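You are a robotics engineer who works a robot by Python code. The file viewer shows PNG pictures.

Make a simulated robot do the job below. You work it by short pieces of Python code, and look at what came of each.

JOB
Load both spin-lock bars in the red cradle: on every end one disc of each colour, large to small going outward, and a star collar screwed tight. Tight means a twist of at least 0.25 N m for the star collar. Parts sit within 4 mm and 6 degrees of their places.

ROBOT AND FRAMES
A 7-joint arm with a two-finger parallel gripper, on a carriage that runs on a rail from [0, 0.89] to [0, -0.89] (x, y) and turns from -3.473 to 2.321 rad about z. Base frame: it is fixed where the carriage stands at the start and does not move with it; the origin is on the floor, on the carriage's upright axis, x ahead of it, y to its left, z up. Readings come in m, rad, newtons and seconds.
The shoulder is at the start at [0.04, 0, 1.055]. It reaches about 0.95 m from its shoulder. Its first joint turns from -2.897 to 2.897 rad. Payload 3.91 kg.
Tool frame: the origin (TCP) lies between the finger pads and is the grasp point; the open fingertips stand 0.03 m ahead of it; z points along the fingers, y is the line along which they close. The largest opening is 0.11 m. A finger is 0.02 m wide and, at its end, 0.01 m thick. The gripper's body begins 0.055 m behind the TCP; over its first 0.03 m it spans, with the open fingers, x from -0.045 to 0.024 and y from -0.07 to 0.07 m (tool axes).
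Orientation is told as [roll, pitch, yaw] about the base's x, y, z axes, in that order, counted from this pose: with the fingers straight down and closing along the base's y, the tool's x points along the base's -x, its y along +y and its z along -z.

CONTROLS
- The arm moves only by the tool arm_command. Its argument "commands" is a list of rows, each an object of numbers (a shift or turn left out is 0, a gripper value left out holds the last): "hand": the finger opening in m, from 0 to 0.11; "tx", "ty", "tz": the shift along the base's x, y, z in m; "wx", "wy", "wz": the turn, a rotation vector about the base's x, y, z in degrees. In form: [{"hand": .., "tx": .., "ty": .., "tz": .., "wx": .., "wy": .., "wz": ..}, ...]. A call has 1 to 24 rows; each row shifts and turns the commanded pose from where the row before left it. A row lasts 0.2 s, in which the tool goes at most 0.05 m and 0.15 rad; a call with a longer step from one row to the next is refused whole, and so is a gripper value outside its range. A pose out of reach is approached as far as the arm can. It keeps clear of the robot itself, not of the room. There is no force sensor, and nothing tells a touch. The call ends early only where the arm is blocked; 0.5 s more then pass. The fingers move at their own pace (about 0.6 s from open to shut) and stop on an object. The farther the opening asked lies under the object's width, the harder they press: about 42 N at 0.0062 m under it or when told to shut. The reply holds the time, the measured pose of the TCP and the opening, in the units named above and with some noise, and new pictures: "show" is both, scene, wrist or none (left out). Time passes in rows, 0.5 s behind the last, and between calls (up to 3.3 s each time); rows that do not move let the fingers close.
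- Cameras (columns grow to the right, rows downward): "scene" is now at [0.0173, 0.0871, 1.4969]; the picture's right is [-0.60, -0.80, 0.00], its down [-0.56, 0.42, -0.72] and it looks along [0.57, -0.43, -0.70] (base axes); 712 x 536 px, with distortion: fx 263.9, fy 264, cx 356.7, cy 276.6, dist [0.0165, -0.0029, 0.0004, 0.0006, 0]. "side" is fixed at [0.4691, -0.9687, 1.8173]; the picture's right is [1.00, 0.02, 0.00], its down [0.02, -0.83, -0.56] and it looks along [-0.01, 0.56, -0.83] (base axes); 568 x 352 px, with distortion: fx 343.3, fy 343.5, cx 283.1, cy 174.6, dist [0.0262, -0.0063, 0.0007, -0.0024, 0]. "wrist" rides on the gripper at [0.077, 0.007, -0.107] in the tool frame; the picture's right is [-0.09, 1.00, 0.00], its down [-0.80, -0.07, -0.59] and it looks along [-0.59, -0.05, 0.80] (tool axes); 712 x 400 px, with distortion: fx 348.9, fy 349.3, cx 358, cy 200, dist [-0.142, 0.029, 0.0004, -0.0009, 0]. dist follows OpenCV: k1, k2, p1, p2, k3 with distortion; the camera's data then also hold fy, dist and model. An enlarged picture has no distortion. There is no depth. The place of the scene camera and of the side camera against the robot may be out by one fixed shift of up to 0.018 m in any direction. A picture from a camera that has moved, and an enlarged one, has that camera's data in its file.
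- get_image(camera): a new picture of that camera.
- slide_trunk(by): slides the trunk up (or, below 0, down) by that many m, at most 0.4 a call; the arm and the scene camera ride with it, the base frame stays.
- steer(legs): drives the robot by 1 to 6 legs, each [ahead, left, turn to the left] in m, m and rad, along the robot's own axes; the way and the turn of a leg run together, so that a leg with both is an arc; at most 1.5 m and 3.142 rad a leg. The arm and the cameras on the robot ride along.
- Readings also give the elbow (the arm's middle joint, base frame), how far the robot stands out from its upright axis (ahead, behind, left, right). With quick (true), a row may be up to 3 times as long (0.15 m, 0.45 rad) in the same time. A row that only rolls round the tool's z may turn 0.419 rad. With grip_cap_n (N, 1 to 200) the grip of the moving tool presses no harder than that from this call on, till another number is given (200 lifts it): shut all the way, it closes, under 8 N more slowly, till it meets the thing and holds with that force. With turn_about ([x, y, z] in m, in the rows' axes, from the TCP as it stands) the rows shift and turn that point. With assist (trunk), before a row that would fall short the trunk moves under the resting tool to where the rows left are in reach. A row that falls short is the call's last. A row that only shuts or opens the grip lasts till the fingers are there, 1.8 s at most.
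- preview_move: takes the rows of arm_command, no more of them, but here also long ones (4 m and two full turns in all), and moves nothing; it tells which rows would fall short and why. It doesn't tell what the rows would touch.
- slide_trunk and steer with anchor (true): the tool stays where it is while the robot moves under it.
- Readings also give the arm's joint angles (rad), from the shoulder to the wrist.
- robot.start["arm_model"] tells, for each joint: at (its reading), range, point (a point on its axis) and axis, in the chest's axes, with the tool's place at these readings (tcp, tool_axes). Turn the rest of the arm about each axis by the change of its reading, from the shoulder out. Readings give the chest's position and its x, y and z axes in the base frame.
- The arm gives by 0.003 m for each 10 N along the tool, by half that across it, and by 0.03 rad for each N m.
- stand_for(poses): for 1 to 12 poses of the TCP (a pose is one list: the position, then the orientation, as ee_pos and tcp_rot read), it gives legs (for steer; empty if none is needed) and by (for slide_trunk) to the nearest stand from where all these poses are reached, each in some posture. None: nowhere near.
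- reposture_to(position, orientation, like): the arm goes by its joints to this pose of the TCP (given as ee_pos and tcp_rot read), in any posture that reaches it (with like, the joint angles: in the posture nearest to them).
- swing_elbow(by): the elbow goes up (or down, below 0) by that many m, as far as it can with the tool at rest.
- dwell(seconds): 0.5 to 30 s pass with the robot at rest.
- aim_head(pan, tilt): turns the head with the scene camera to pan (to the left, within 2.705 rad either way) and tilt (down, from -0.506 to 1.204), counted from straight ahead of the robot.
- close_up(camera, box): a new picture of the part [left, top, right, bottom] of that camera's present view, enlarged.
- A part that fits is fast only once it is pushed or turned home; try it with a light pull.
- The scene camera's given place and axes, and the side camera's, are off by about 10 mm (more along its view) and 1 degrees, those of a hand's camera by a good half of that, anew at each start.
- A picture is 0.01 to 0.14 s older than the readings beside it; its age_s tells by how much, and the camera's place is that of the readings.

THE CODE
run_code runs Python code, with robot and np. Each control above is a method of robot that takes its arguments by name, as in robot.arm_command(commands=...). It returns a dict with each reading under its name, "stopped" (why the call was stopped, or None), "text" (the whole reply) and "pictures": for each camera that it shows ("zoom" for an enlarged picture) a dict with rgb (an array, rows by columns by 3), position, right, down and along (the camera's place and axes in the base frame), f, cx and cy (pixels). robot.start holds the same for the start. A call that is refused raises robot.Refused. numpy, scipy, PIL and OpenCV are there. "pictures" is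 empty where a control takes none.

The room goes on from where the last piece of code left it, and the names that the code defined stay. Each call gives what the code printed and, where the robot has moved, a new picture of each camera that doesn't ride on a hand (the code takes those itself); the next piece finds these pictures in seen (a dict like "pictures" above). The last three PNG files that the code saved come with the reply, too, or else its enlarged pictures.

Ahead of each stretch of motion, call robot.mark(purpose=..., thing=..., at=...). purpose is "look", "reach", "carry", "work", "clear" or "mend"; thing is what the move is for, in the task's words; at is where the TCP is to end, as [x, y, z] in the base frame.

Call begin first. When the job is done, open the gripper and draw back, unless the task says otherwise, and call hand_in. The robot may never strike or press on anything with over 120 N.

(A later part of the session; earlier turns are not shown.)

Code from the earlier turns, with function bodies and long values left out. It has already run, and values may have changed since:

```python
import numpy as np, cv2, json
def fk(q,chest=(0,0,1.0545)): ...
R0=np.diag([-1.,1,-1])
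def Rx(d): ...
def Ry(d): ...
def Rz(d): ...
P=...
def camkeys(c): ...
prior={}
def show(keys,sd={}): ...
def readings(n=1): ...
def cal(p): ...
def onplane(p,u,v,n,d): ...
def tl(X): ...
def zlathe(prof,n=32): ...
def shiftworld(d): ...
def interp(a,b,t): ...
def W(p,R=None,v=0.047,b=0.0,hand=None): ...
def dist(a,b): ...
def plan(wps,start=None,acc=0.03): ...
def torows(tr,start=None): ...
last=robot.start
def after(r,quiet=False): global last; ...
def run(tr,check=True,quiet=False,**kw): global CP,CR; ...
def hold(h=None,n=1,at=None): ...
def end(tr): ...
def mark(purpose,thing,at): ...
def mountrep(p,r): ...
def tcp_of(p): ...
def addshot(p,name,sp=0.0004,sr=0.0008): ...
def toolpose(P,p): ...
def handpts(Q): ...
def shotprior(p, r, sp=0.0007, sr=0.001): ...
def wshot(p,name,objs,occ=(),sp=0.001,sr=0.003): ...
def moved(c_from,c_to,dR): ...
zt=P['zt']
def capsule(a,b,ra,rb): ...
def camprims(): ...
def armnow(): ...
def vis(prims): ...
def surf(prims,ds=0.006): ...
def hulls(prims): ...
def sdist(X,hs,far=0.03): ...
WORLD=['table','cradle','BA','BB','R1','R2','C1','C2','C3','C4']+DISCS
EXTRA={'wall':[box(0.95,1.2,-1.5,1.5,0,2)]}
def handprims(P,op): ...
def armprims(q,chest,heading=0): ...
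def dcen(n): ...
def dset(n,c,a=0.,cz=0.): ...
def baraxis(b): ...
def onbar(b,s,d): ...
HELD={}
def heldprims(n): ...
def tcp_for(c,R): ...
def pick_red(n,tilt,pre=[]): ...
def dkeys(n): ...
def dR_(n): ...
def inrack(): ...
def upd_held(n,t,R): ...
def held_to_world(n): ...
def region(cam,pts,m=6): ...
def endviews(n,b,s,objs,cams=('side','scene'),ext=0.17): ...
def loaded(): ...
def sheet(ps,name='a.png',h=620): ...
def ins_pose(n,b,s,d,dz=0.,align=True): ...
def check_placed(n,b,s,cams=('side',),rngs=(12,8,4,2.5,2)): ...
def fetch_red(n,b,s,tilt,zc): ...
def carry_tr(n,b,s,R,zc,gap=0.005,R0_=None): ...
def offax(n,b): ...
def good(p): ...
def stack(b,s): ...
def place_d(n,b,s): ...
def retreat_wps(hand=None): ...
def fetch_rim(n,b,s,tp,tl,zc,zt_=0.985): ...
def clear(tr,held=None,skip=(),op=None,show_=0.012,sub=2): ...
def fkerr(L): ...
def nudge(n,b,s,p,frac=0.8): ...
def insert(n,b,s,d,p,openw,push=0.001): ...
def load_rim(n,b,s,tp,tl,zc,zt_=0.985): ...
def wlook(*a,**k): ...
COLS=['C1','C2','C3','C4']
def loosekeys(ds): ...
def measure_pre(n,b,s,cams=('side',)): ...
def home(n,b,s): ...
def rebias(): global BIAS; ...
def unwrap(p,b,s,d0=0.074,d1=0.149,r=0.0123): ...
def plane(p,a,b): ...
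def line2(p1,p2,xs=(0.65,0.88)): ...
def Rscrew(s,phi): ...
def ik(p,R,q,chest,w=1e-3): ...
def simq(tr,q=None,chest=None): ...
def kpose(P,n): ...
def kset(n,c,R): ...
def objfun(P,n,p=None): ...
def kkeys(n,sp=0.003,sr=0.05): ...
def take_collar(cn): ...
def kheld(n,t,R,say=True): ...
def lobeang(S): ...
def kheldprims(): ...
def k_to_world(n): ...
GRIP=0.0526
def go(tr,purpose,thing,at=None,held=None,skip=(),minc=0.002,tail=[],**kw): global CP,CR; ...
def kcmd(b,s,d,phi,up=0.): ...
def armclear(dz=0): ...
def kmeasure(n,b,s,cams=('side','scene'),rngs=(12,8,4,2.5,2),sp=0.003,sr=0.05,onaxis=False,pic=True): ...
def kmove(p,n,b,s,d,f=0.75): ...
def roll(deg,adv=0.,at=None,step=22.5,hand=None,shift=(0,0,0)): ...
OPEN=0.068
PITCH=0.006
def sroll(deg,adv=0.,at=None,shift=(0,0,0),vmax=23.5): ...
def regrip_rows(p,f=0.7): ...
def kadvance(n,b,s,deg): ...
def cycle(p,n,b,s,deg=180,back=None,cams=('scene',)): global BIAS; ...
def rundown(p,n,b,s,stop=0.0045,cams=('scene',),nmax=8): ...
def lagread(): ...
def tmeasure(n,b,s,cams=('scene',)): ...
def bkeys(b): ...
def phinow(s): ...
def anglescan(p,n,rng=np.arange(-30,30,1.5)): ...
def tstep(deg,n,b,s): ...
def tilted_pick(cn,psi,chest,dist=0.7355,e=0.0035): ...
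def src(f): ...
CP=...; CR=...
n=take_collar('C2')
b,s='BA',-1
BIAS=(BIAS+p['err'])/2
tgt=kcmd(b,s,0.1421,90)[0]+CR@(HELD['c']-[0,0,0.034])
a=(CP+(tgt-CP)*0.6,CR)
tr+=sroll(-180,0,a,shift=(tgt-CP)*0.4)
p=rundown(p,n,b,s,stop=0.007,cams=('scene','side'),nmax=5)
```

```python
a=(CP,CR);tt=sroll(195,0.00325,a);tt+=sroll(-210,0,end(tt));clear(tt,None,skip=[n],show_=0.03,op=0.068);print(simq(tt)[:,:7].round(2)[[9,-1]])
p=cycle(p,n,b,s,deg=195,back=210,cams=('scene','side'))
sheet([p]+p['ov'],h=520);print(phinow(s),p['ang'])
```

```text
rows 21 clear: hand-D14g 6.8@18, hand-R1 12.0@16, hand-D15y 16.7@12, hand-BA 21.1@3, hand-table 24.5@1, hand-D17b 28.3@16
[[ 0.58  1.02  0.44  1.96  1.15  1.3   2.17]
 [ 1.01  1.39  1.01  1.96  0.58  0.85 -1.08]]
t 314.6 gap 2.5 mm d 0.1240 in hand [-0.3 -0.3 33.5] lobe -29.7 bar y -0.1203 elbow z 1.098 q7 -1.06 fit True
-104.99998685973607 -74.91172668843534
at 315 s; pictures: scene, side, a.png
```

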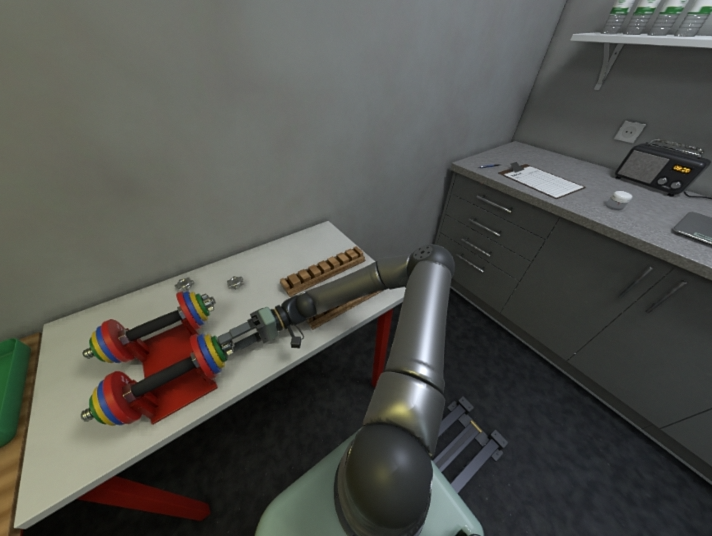

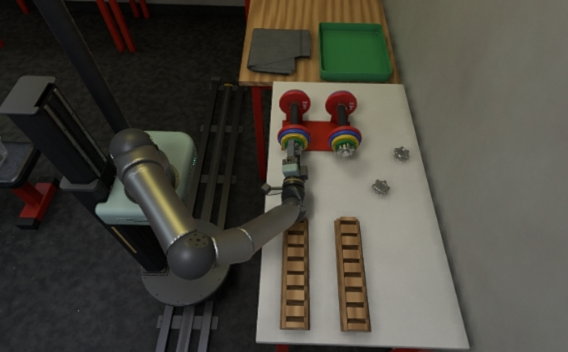

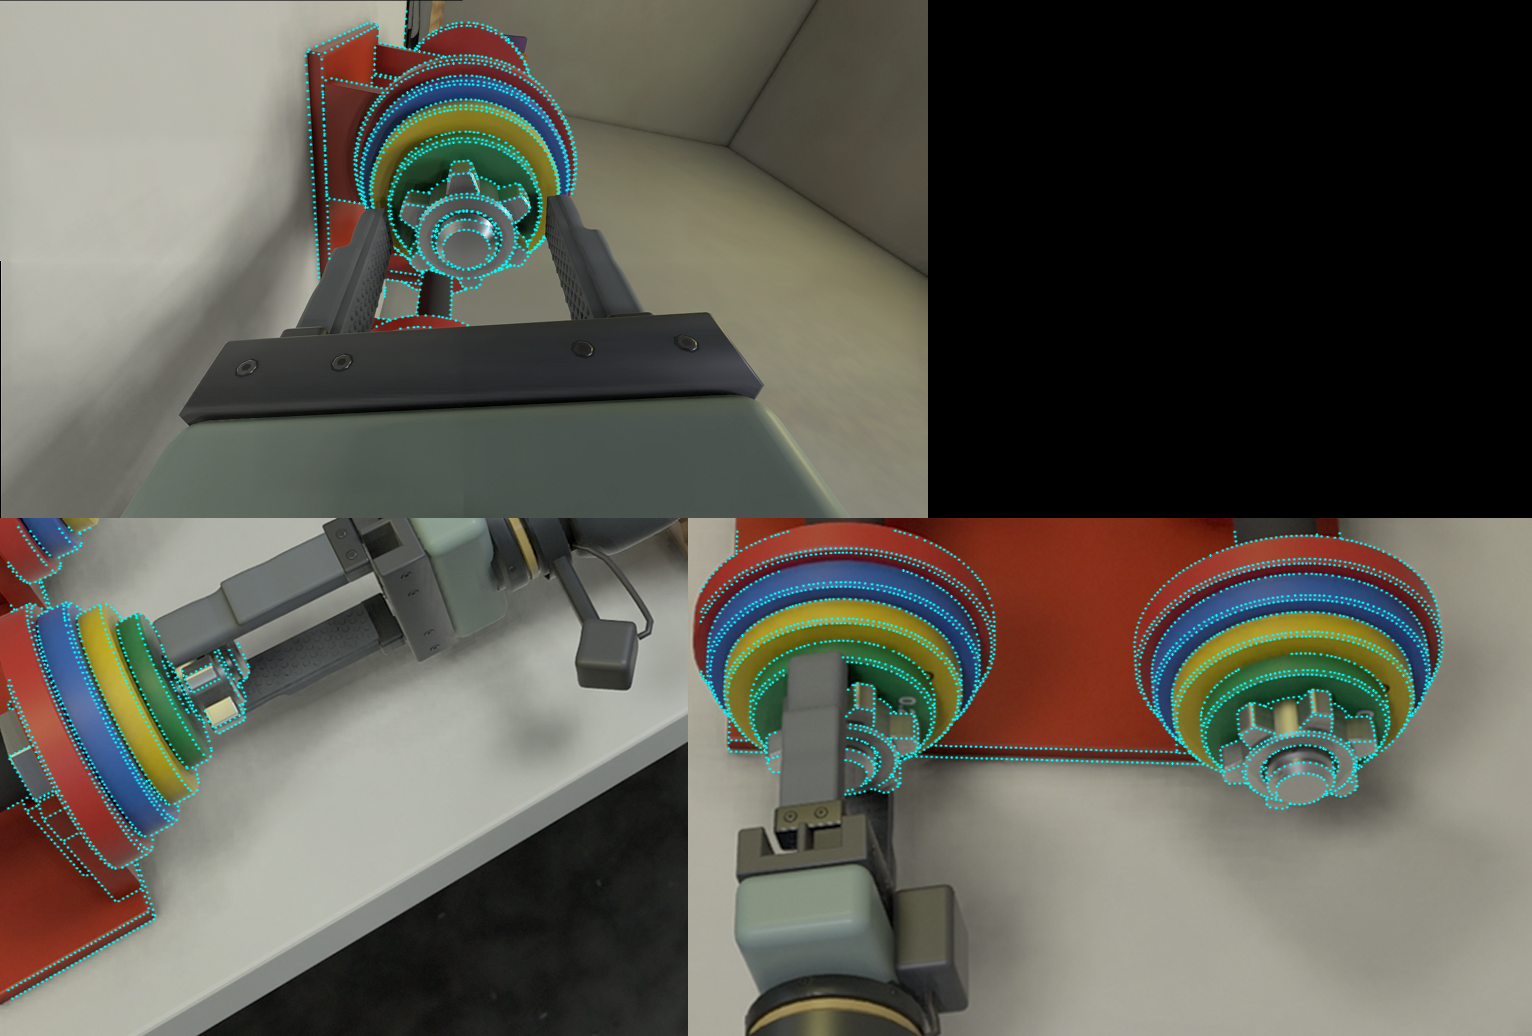

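```python
print('bar roll before',np.degrees(P[b+'r']))
tr=hold(0.04,1)+sroll(152,PITCH*152/360)
run(tr)
q=tmeasure(n,b,s,cams=('scene','side'));print('collar angle %.1f'%q['ang'],'bar roll %.1f'%np.degrees(P[b+'r']))
sheet([q]+q['ov'],h=520)
```

```text
bar roll before 1.1095228809141455
t 317.1 cmd [ 0.4833 -0.2749  0.9057] err mm [-4.1  1.8  0.3] mrad [-2.  -2.5  0.8] open 0.0514 q [0.68 1.07 0.58 1.96 1.07 1.19 1.2 ] 
phi 47.0 lag mrad cam -2.7 read 2.5 d 0.1215 gap 0.2 lobe in hand 29.7 open 0.0514 err [-3.5 -0.9 -2.1] True
collar angle 76.9 bar roll 1.2
at 317 s; pictures: scene, side, a.png
```

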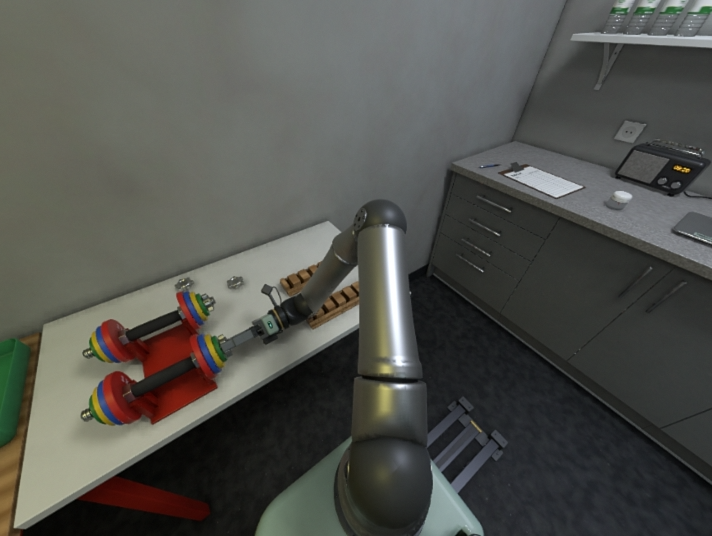

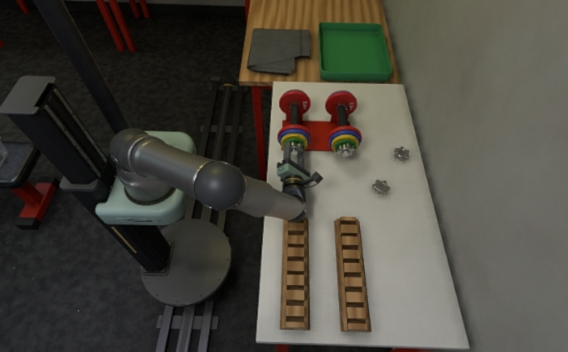

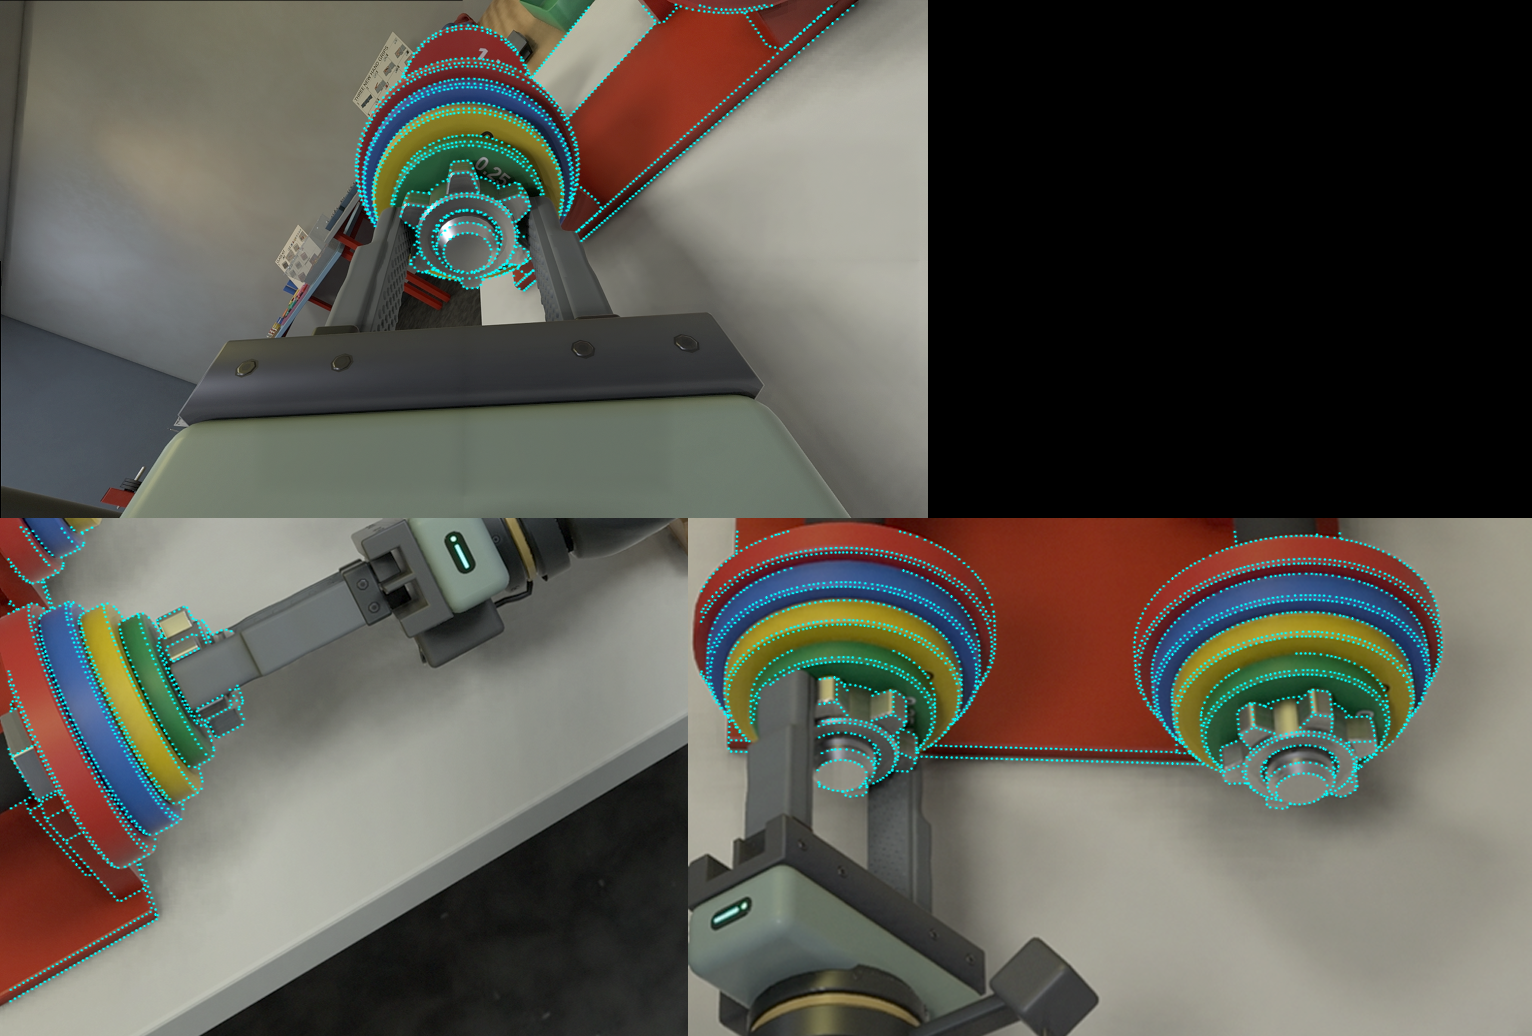

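```python
def tstep(deg,n,b,s,cams=('scene','side')):
    run(sroll(deg,PITCH*deg/360),quiet=True);q=tmeasure(n,b,s,cams=cams);print('   collar angle %.1f'%q['ang'],'bar roll deg %.1f'%np.degrees(P[b+'r']),'bar x %.4f'%P[b+'x'],'q7',last['joint angles'][6]);return q
q=tstep(22,n,b,s);sheet([q]+q['ov'],h=520)
```

```text
phi 69.0 lag mrad cam 14.3 read 23.5 d 0.1210 gap -0.3 lobe in hand 29.6 open 0.0511 err [-4.2 -0.8 -2.5] False
   collar angle 97.8 bar roll deg 1.4 bar x 0.4793 q7 1.534
at 318 s; pictures: scene, side, a.png
```

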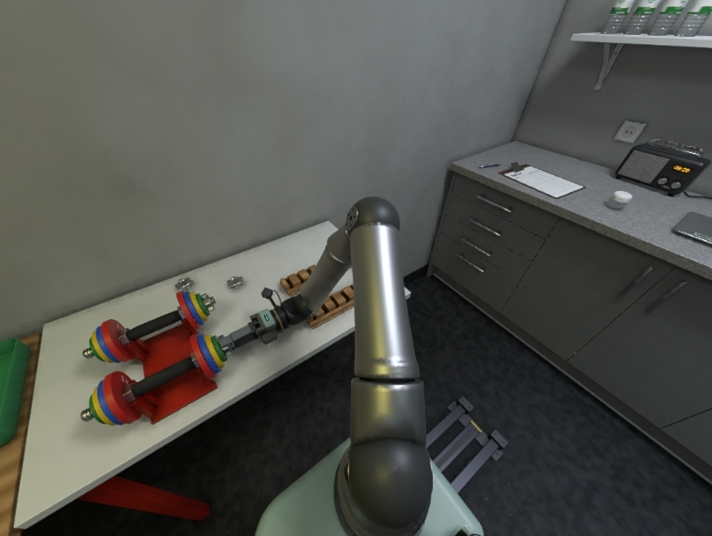

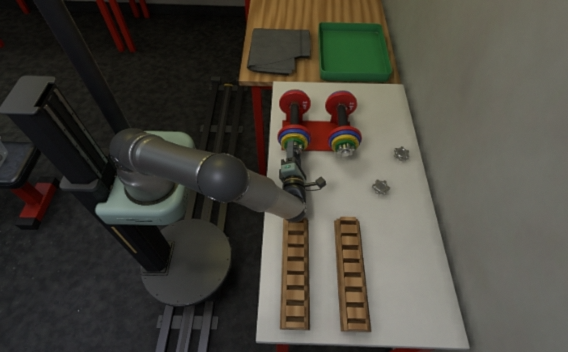

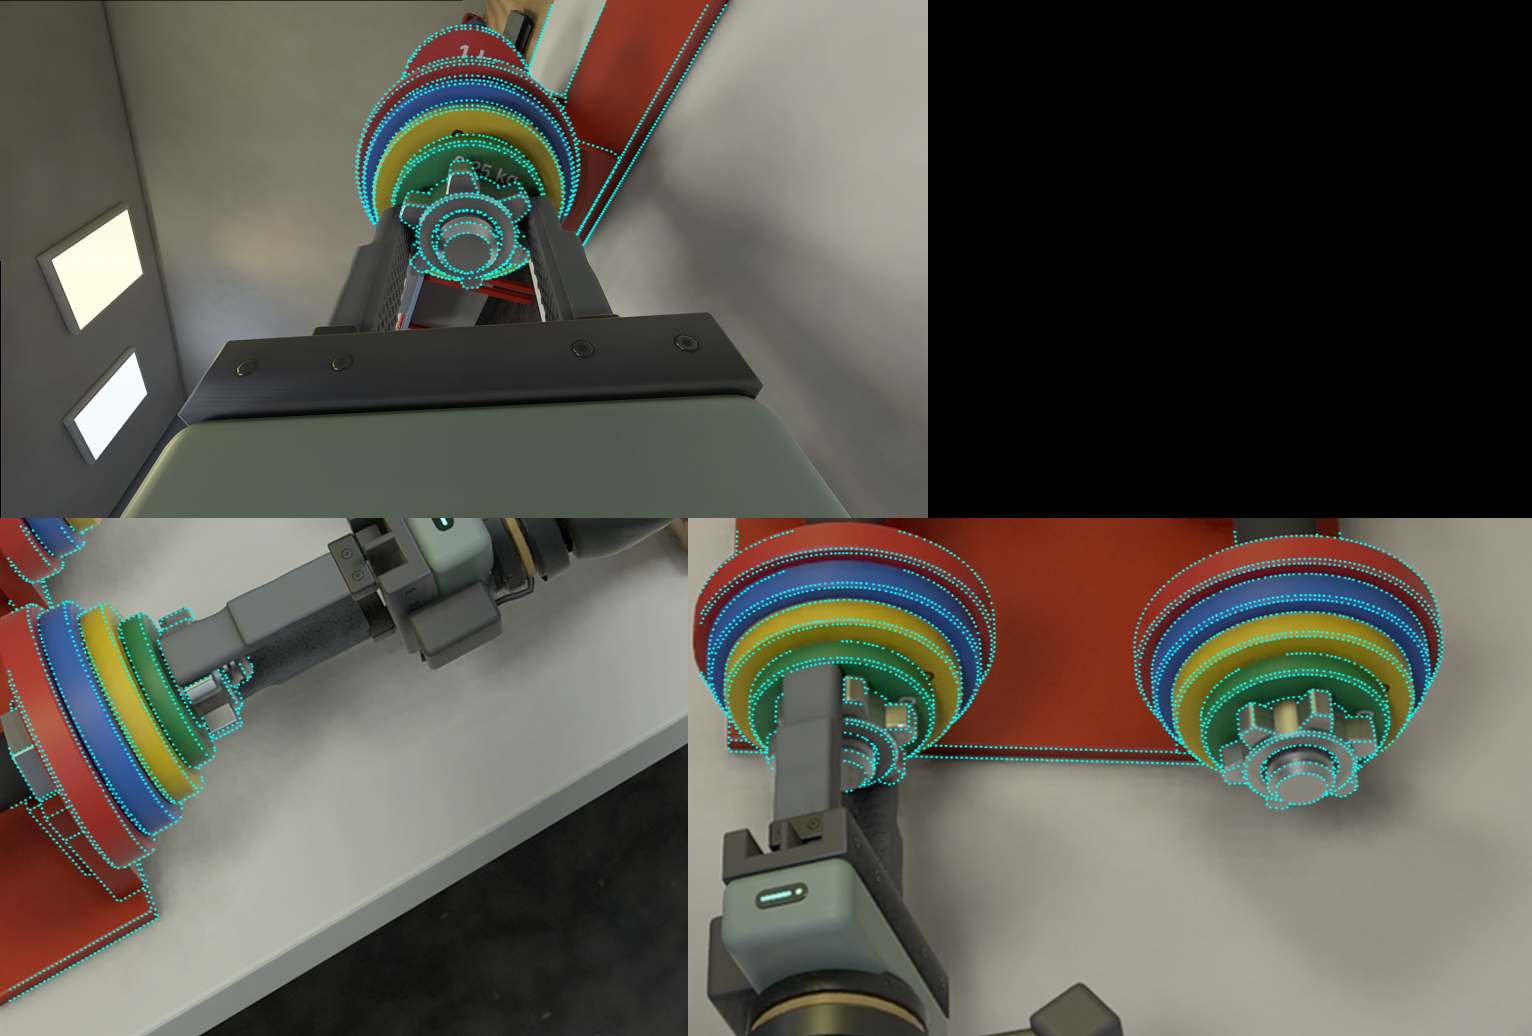

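```python
q=tstep(3,n,b,s);sheet([q]+q['ov'],h=520)
```

```text
phi 72.0 lag mrad cam 21.6 read 24.8 d 0.1208 gap -0.3 lobe in hand 29.6 open 0.0511 err [-4.2 -0.9 -2.6] False
   collar angle 100.4 bar roll deg 0.8 bar x 0.4793 q7 1.581
at 318 s; pictures: scene, side, a.png
```

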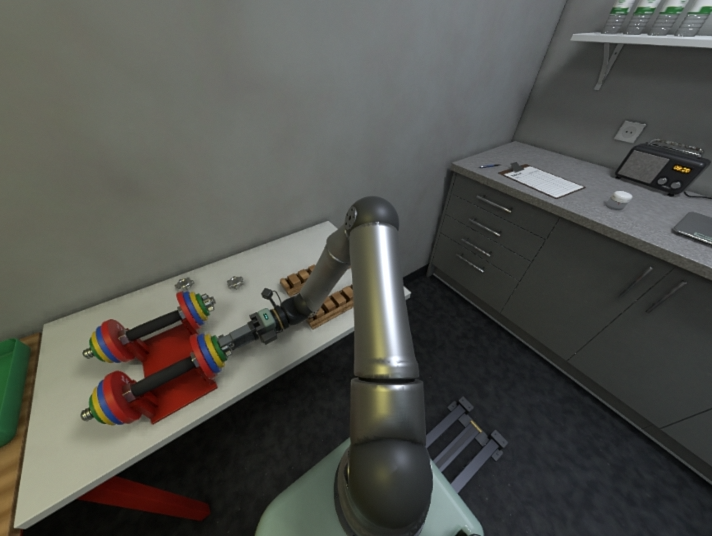

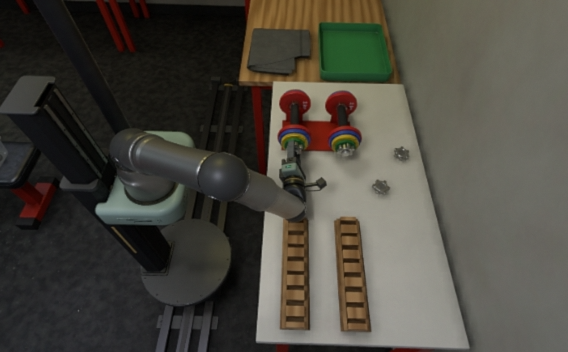

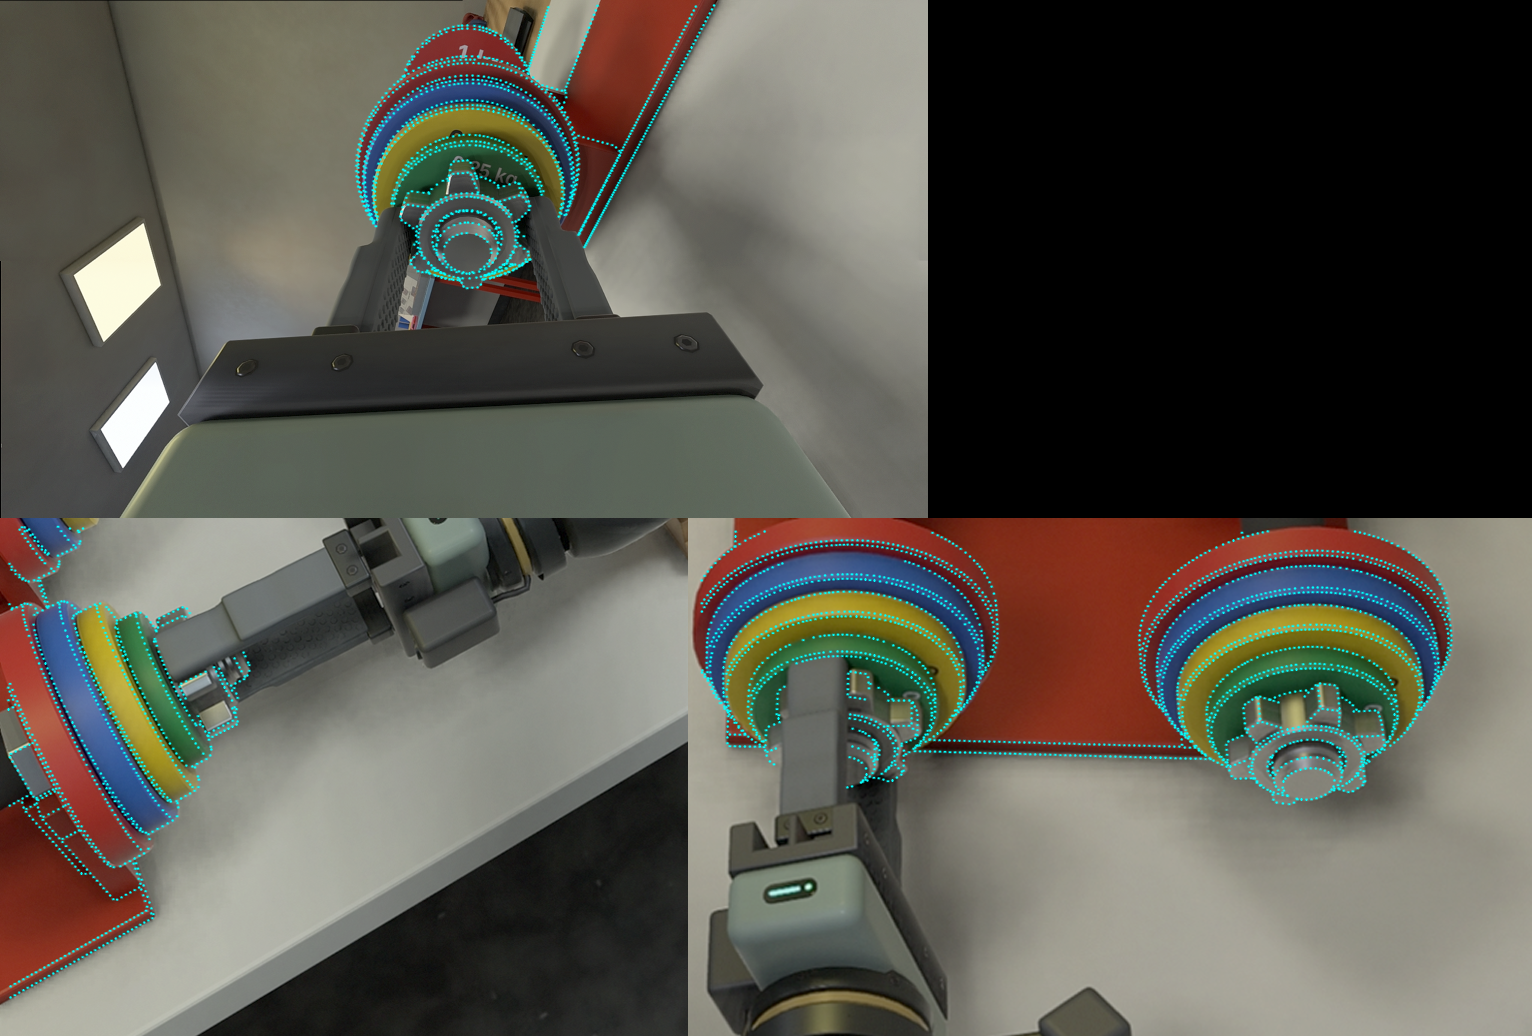

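```python
mark('clear','star collar',CP)
tr=roll(-2.2);tr+=hold(OPEN,1,end(tr));run(tr)
P[b+'r']=0.04
p=kmeasure(n,b,s,cams=('scene','side'));BIAS=(BIAS+p['err'])/2
c3=np.array([P['C3x'],P['C3y'],zt+0.0338])
for psi in(21.7,-38.3):
    Rv=Rz(psi)@R0;gv=c3-BIAS
    tr=plan([W(CP+[0,-0.04,0.006],CR,b=0.02),W(gv+[0,0,0.055],Rv,b=0.03),W(gv+[0,0,0.012],Rv,v=0.03)])
    clear(tr,show_=0.025);Q=simq(tr);print(psi,Q[[0,len(tr)//2,-1]].round(2))
```

```text
t 318.9 cmd [ 0.4833 -0.2745  0.9057] err mm [-2.7  1.7 -0.6] mrad [ 2.1 -2.4  3.3] open 0.0682 q [0.64 1.05 0.52 1.96 1.11 1.24 1.57] 
W161 n 1951 med|r| 0.45; sC162 n 692 med|r| 0.57; side n 1248 med|r| 0.45; 
tool err mm [-4.  -0.8 -2.3] mrad [ 1.3  2.5 -5.9]
collar: face at 0.1202 (28.5 mm past the tip, -0.4 mm to the green disc) off axis [-0.5  0.   0. ] tilt deg [-0.2  0.   0.5] angle 98.7
collar in hand mm [-0.9 -0.2 33.6] axis [ 0.005 -0.001  1.   ] lobe angle 28.7
BAx 0.4793, BAy -0.1215, BAyaw -0.0020
rows 25 clear: hand-K2 5.5@0, hand-C3 5.7@24, hand-D14g 13.9@0, hand-R1 14.4@0, hand-table 15.8@24, hand-BA 18.6@0, hand-D15y 23.5@0
21.7 [[ 0.66  1.03  0.5   1.94  1.08  1.28  1.6   0.  ]
 [ 0.52  0.75  0.55  2.02  2.33  0.43  2.26  0.  ]
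 [-0.01  1.34  0.25  0.43  2.9  -1.38  2.88  0.  ]]
rows 20 clear: hand-K2 5.5@0, hand-C3 5.7@19, hand-D14g 14.0@0, hand-R1 14.4@0, hand-table 15.8@19, hand-BA 18.6@0, hand-D15y 23.5@0
-38.3 [[ 0.66  1.03  0.5   1.94  1.08  1.28  1.6   0.  ]
 [ 0.23  1.18  0.38  0.87  0.24  1.65  1.39  0.  ]
 [-0.02  1.34  0.22  0.44 -0.21  1.37  0.78  0.  ]]
at 319 s; pictures: scene, side, a.png
```

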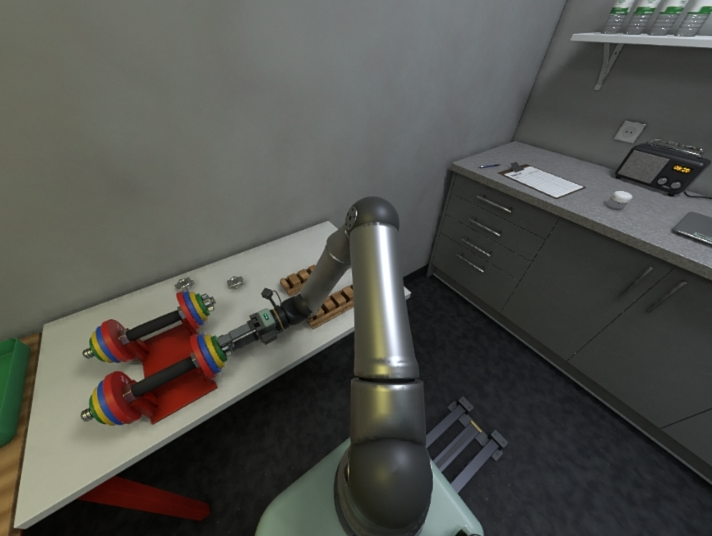

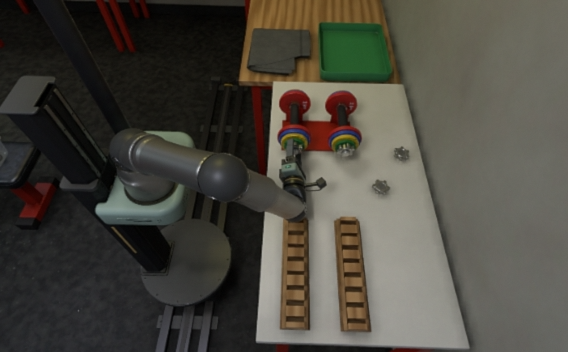

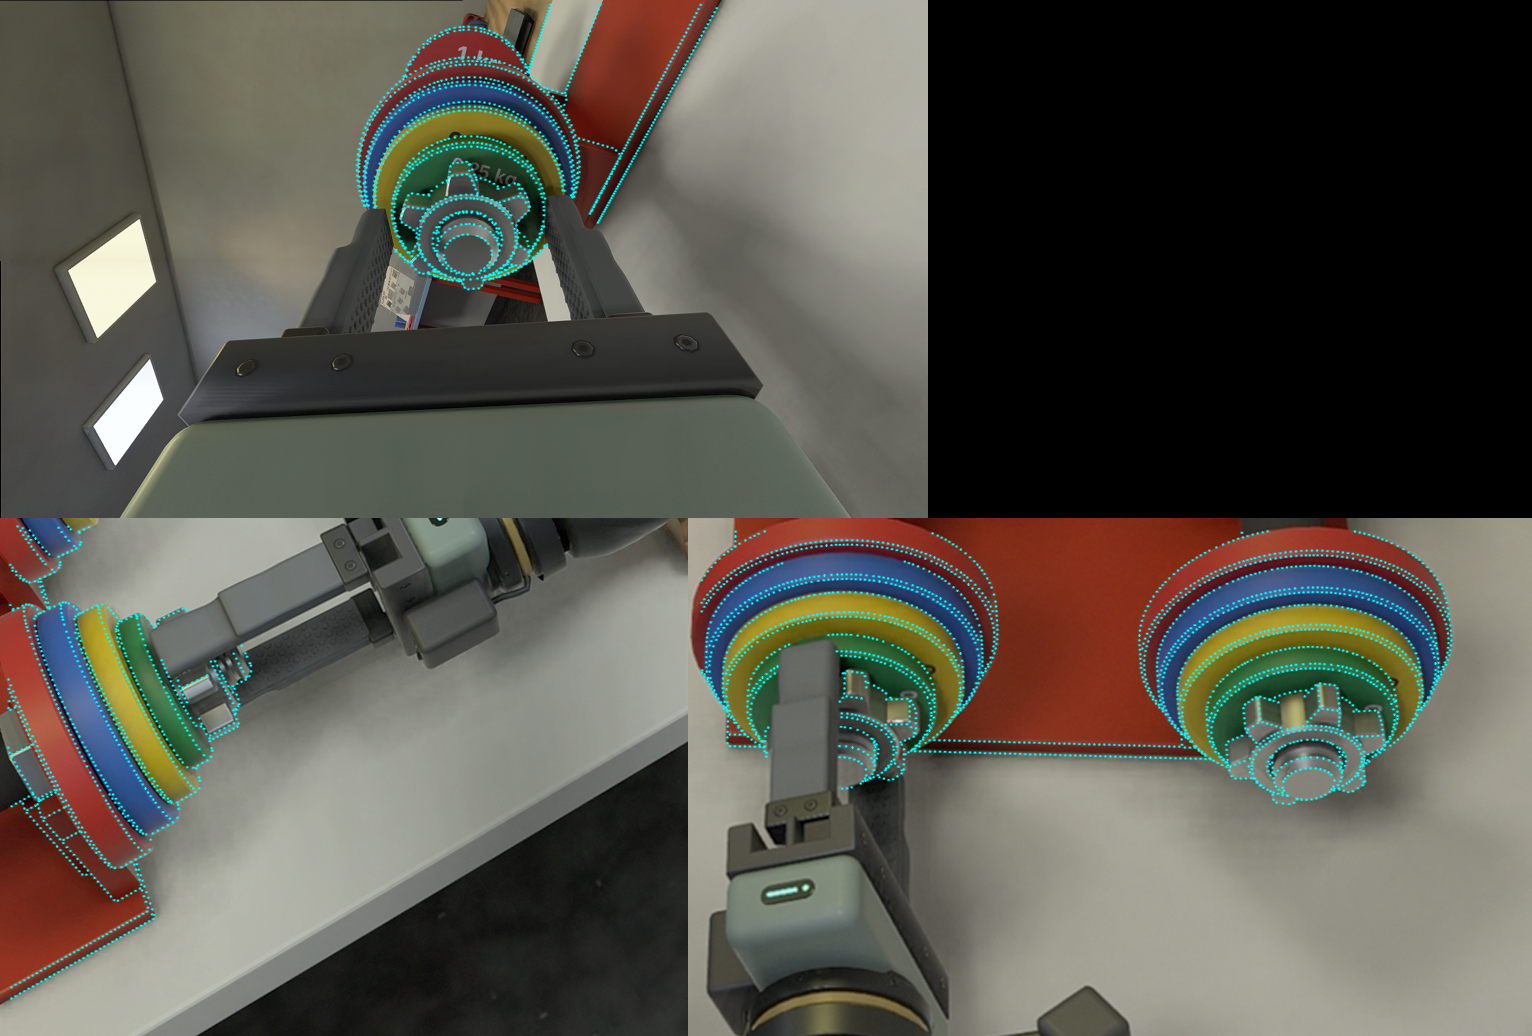

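```python
psi=-38.3;Rv=Rz(psi)@R0;gv=c3-BIAS
tr=plan([W(CP+[0,-0.04,0.006],CR,b=0.02),W(gv+[-0.005,0,0.06],Rv,b=0.03),W(gv+[0,0,0.022],Rv,v=0.03)])
Q=simq(tr);print(Q.round(2)[::3]);print([fk(q_[:7],last['chest position'])[2][5].round(3).tolist() for q_ in Q[:8]])
go(tr,'reach','star collar',at=c3)
for k_ in('C3x','C3y'):prior[k_]=(P[k_],0.003)
prior['C3yaw']=(P['C3yaw'],0.1)
print(P['C3x'],P['C3y'],P['C3yaw'])
ov=[]
pts=[c3+d for d in np.vstack([np.eye(3),-np.eye(3)])*0.05]+[onbar(b_,-1,d_)+[x_,0,z_] for b_ in('BA','BB') for d_ in(0.05,0.15) for x_ in(-0.06,0.06) for z_ in(-0.06,0.06)]
objs=COLS+['table','cradle','BA','BB','K4','K2']+loaded()
for cam in('side','scene'):
    o=region(cam,pts,1)
    if o is not None:o.update(objs=objs,occ=['hand','arm'],name=cam);ov.append(o)
p,t,R=wlook(objs,['C3x','C3y','C3yaw'],others=ov)
show(['C3x','C3y','C3yaw']);sheet([p]+ov,h=520)
```

```text
[[ 0.66  1.03  0.5   1.94  1.08  1.28  1.6   0.  ]
 [ 0.56  1.04  0.46  1.64  0.81  1.4   1.63  0.  ]
 [ 0.42  1.08  0.44  1.32  0.56  1.51  1.58  0.  ]
 [ 0.28  1.14  0.4   1.    0.32  1.61  1.45  0.  ]
 [ 0.15  1.21  0.35  0.71  0.1   1.66  1.25  0.  ]
 [ 0.04  1.26  0.29  0.5  -0.09  1.61  1.    0.  ]
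 [-0.01  1.29  0.23  0.46 -0.23  1.4   0.79  0.  ]]
[[0.483, -0.501, 0.909], [0.51, -0.52, 0.92], [0.544, -0.519, 0.933], [0.576, -0.516, 0.947], [0.606, -0.51, 0.962], [0.634, -0.503, 0.978], [0.66, -0.494, 0.994], [0.683, -0.483, 1.01]]
rows 20 clear: hand-K2 5.5@0, hand-C3 10.6@19
t 323.3 cmd [ 0.7769 -0.3438  0.8764] err mm [-3.6  1.7  0.3] mrad [-2.  -0.9 -1.5] open 0.0682 q [-0.02  1.3   0.19  0.5  -0.19  1.35  0.78] 
0.772553806161573 -0.344602292354404 -0.1455465674270395
W163 n 960 med|r| 0.19; side n 163 med|r| 0.42; sC164 n 1708 med|r| 0.41; 
tool err mm [-4.2  0.8 -0.9] mrad [-0.  -1.8 -0.4]
C3x 0.7725, C3y -0.3446, C3yaw -0.1538
at 323 s; pictures: scene, side, a.png
```

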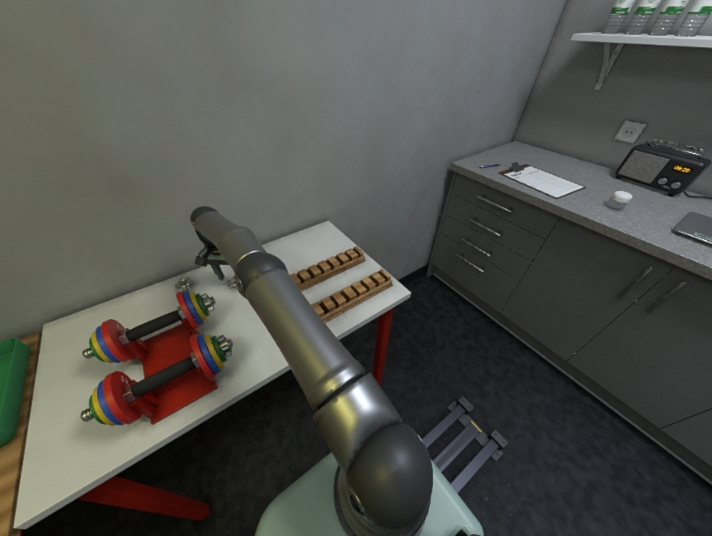

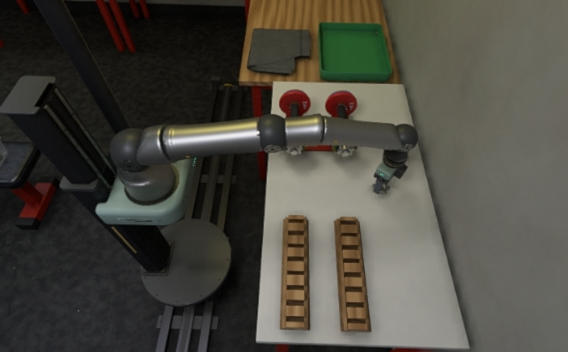

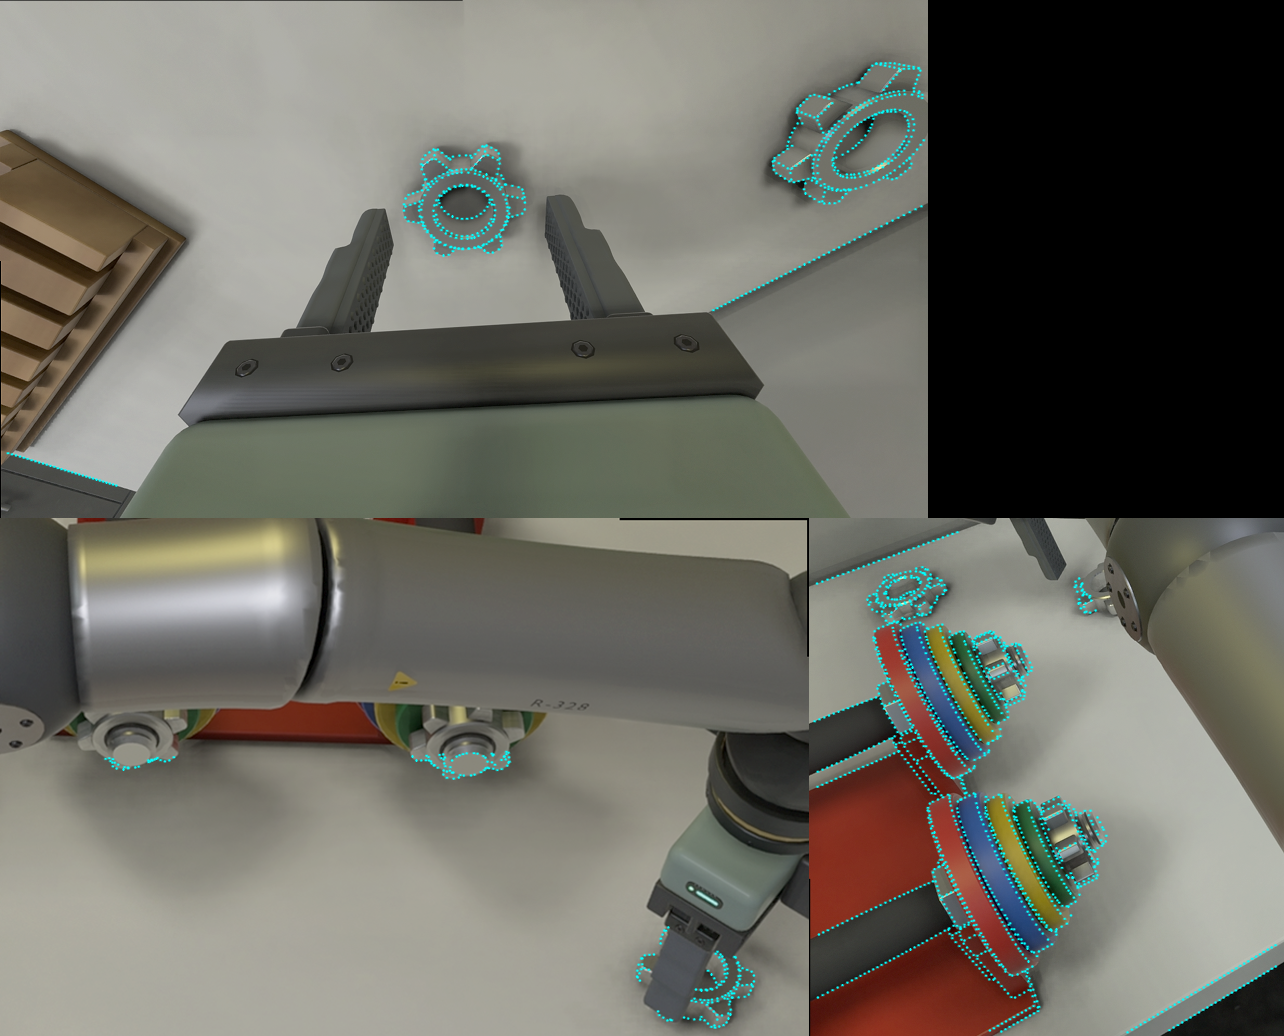

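```python
BIAS=(BIAS+p['err'])/2
c3=np.array([P['C3x'],P['C3y'],zt+0.0338]);Rv=Rz(np.degrees(P['C3yaw'])-30)@R0
tr=plan([W(c3-BIAS,Rv,v=0.02)])
go(tr,'reach','star collar',at=c3,tail=hold(GRIP,1,end(tr)))
n=take_collar('C3')
p,t,R=wlook(COLS+[n,'table'],kkeys(n,0.002,0.03))
kheld(n,t,R);print(kpose(P,n)[0]);sheet([p],h=520);BIAS=(BIAS+p['err'])/2
print(EXTRA.keys());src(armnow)
```

```text
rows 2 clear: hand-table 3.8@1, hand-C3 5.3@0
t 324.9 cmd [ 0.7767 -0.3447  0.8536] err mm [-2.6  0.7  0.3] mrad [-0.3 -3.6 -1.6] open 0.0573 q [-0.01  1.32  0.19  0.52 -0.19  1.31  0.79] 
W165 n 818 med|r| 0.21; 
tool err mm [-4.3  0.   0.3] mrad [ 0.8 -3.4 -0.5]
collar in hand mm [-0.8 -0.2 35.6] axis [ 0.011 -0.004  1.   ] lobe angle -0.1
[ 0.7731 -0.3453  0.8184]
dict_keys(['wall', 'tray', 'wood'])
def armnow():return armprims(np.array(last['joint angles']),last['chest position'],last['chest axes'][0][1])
at 325 s; pictures: scene, side, a.png
```

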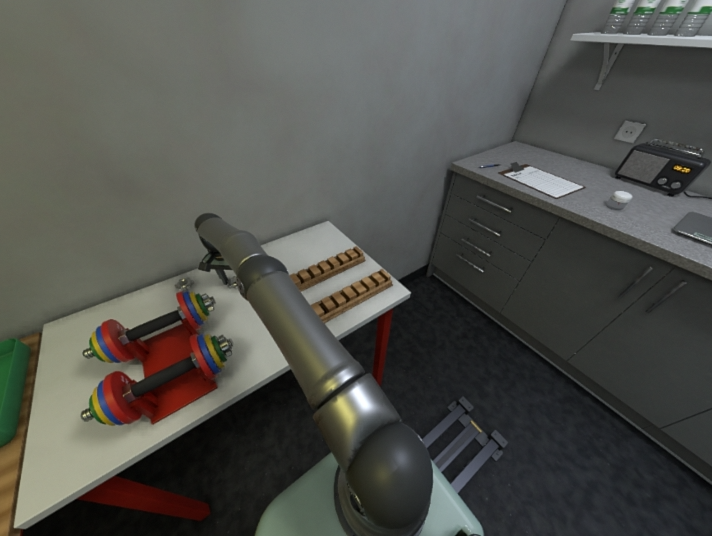

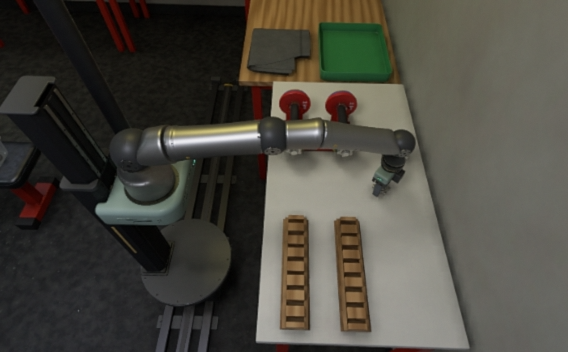

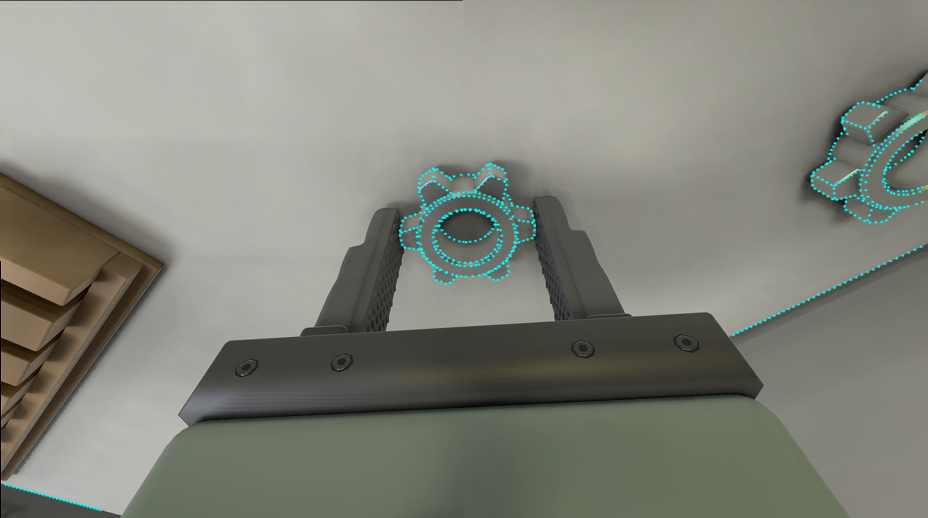

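```python
b,s='BB',1
def armc(q,chest):
    X=surf(armprims(q,chest,last['chest axes'][0][1])[1:],0.012);hs={m:hulls(objfun(P,m)) for m in WORLD if m!=n};hs.update({m:hulls(v) for m,v in EXTRA.items()})
    return {m:round(sdist(X,h,0.05)*1000) for m,h in hs.items() if sdist(X,h,0.05)<0.04}
up=np.array([0.725,-0.37,1.015]);Ru=Rz(8)@R0
tl=plan([W(CP+[-0.004,-0.002,0.05],Rz(10)@CR,b=0.04),W(up,Ru)])
clear(tl,kheldprims(),skip=[n],show_=0.03);Q0=simq(tl);print(Q0[-1].round(2))
ch0=np.array(last['chest position'])
sv=(CP.copy(),CR.copy())
for yc in(0.06,0.12,0.16):
    dy=yc-ch0[1];ch=ch0+[0,dy,0];st=(up+[0,dy,0],Ru)
    e=kcmd(b,s,P['bL']+0.003,-90);e0=kcmd(b,s,P['bL']+0.028,-90)
    Rm=Rx(-45)@Rz(100)@R0
    t4=plan([W((st[0]+e0[0])/2+[0,0,0.01],Rm,b=0.15),W(e0[0]+[0.002,0,0.006],e0[1],b=0.02),W(*e,v=0.02)],start=st)
    CP,CR=st;clear(t4,kheldprims(),skip=[n],show_=0.03)
    t5=sroll(180,0,e);t5+=sroll(-180,0,end(t5));t6=t5*1
    Q=simq(t4+t5*3,Q0[-1,:7],ch);print(yc);print(Q[[5,12,len(t4)-1,len(t4)+4,len(t4)+8,-1]].round(2))
    for i in(len(t4)-1,len(t4)+8):print(fk(Q[i,:7],ch)[2][3].round(3),armc(Q[i,:7],ch))
CP,CR=sv
```

```text
rows 7 clear: held-table 8.8@0, hand-table 14.6@0
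[ 0.1   0.94  0.33  0.85 -0.27  1.38  0.01  0.  ]
rows 25 clear: held-BB 5.5@24, hand-tray 10.4@23, hand-BB 19.4@24, held-D21g 28.2@24, hand-table 29.8@24
0.06
[[-0.03  1.06  0.29  0.7  -0.54  1.65 -0.58  0.  ]
 [-0.15  1.03  0.23  0.97 -0.91  1.59 -1.22  0.  ]
 [-0.3   1.25  0.06  1.13 -1.37  1.82 -2.3   0.  ]
 [-0.36  1.25 -0.05  1.13 -1.29  1.77 -0.52  0.  ]
 [-0.41  1.26 -0.15  1.13 -1.21  1.72  0.81  0.  ]
 [-0.29  1.25  0.07  1.13 -1.39  1.83 -2.3   0.  ]]
[0.395 0.173 1.138] {'tray': 12}
[0.384 0.204 1.137] {'tray': 12}
rows 25 clear: held-BB 5.5@24, hand-tray 9.4@23, hand-BB 19.4@24, held-D21g 28.2@24, hand-table 29.8@24
0.12
[[-0.01  1.05  0.29  0.72 -0.55  1.63 -0.59  0.  ]
 [-0.1   1.01  0.23  1.02 -0.93  1.55 -1.24  0.  ]
 [-0.22  1.21  0.03  1.22 -1.41  1.74 -2.26  0.  ]
 [-0.27  1.21 -0.05  1.22 -1.35  1.7  -0.48  0.  ]
 [-0.32  1.22 -0.14  1.22 -1.28  1.65  0.86  0.  ]
 [-0.22  1.21  0.05  1.22 -1.42  1.75 -2.26  0.  ]]
[0.399 0.203 1.153] {'tray': 12}
[0.392 0.231 1.152] {'tray': 12}
rows 25 clear: held-BB 5.5@24, hand-tray 8.7@23, hand-BB 19.4@24, held-D21g 28.2@24, hand-table 29.8@24
0.16
[[ 0.    1.05  0.29  0.73 -0.55  1.63 -0.6   0.  ]
 [-0.07  0.99  0.22  1.05 -0.93  1.52 -1.25  0.  ]
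 [-0.17  1.19  0.01  1.27 -1.44  1.69 -2.24  0.  ]
 [-0.21  1.2  -0.06  1.27 -1.39  1.65 -0.46  0.  ]
 [-0.25  1.2  -0.13  1.27 -1.34  1.61  0.88  0.  ]
 [-0.17  1.19  0.02  1.27 -1.45  1.69 -2.24  0.  ]]
[0.402 0.223 1.16 ] {'tray': 12}
[0.397 0.248 1.159] {'tray': 12}
at 325 s; pictures: none, as the robot has not moved
```

```python
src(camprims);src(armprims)
Xc=surf(camprims(),0.004)
def camarm(q,ch):
    t,R,pts,ax=fk(q,ch);h=hulls(armprims(q,ch,0.0)[:-1] if False else armprims(q,ch,0.0))
    Y=Xc@R.T+t;return [round(sdist(Y,[a],0.08)*1000) for a in h]
print(camarm(np.array([0.51,1.295,0.632,1.286,0.939,1.306,0.974]),ch0))
for yc in(0.12,0.2,0.28):
  for mode in(0,1):
    dy=yc-ch0[1];ch=ch0+[0,dy,0];st=(up+[0,dy,0],Ru)
    e=kcmd(b,s,P['bL']+0.003,-90);e0=kcmd(b,s,P['bL']+0.028,-90)
    Rm=[Rx(-45)@Rz(100)@R0,Rx(-15)@Rz(150)@R0][mode]
    t4=plan([W((st[0]+e0[0])/2+[0,0,0.01],Rm,b=0.15),W(e0[0]+[0.002,0,0.006],e0[1],b=0.02),W(*e,v=0.02)],start=st)
    t5=sroll(180,0,e);t5+=sroll(-180,0,end(t5))
    Q=simq(t4+t5*3,Q0[-1,:7],ch);print(yc,mode,len(t4),Q[[len(t4)-1,len(t4)+8]].round(2).tolist())
    print('   ',np.min([camarm(q_[:7],ch) for q_ in Q[len(t4):len(t4)+9]],axis=0))
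```

```text
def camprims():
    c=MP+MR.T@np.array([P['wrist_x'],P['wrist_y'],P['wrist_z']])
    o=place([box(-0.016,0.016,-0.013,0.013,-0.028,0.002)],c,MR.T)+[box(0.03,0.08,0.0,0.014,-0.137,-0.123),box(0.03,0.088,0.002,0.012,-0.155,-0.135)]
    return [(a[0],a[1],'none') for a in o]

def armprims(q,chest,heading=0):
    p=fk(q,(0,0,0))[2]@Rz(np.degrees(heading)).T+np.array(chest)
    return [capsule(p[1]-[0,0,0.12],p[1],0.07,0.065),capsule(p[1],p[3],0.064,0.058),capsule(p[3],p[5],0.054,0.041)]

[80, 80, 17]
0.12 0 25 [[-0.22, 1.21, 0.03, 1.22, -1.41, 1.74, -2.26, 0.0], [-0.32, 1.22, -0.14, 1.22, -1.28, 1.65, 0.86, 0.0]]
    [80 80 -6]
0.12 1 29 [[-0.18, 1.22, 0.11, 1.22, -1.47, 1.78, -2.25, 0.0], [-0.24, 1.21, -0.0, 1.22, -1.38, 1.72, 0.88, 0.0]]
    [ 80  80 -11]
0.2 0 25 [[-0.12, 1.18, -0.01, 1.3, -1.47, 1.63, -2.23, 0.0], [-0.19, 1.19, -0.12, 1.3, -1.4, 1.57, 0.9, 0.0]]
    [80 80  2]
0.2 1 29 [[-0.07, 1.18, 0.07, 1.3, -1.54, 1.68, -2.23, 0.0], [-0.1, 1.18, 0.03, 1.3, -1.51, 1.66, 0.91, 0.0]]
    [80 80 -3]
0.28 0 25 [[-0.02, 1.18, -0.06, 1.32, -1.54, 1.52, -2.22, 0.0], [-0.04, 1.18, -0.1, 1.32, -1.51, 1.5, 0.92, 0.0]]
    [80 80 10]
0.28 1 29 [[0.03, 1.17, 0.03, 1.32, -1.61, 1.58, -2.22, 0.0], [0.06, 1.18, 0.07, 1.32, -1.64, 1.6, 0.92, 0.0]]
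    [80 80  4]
at 325 s; pictures: none, as the robot has not moved
```

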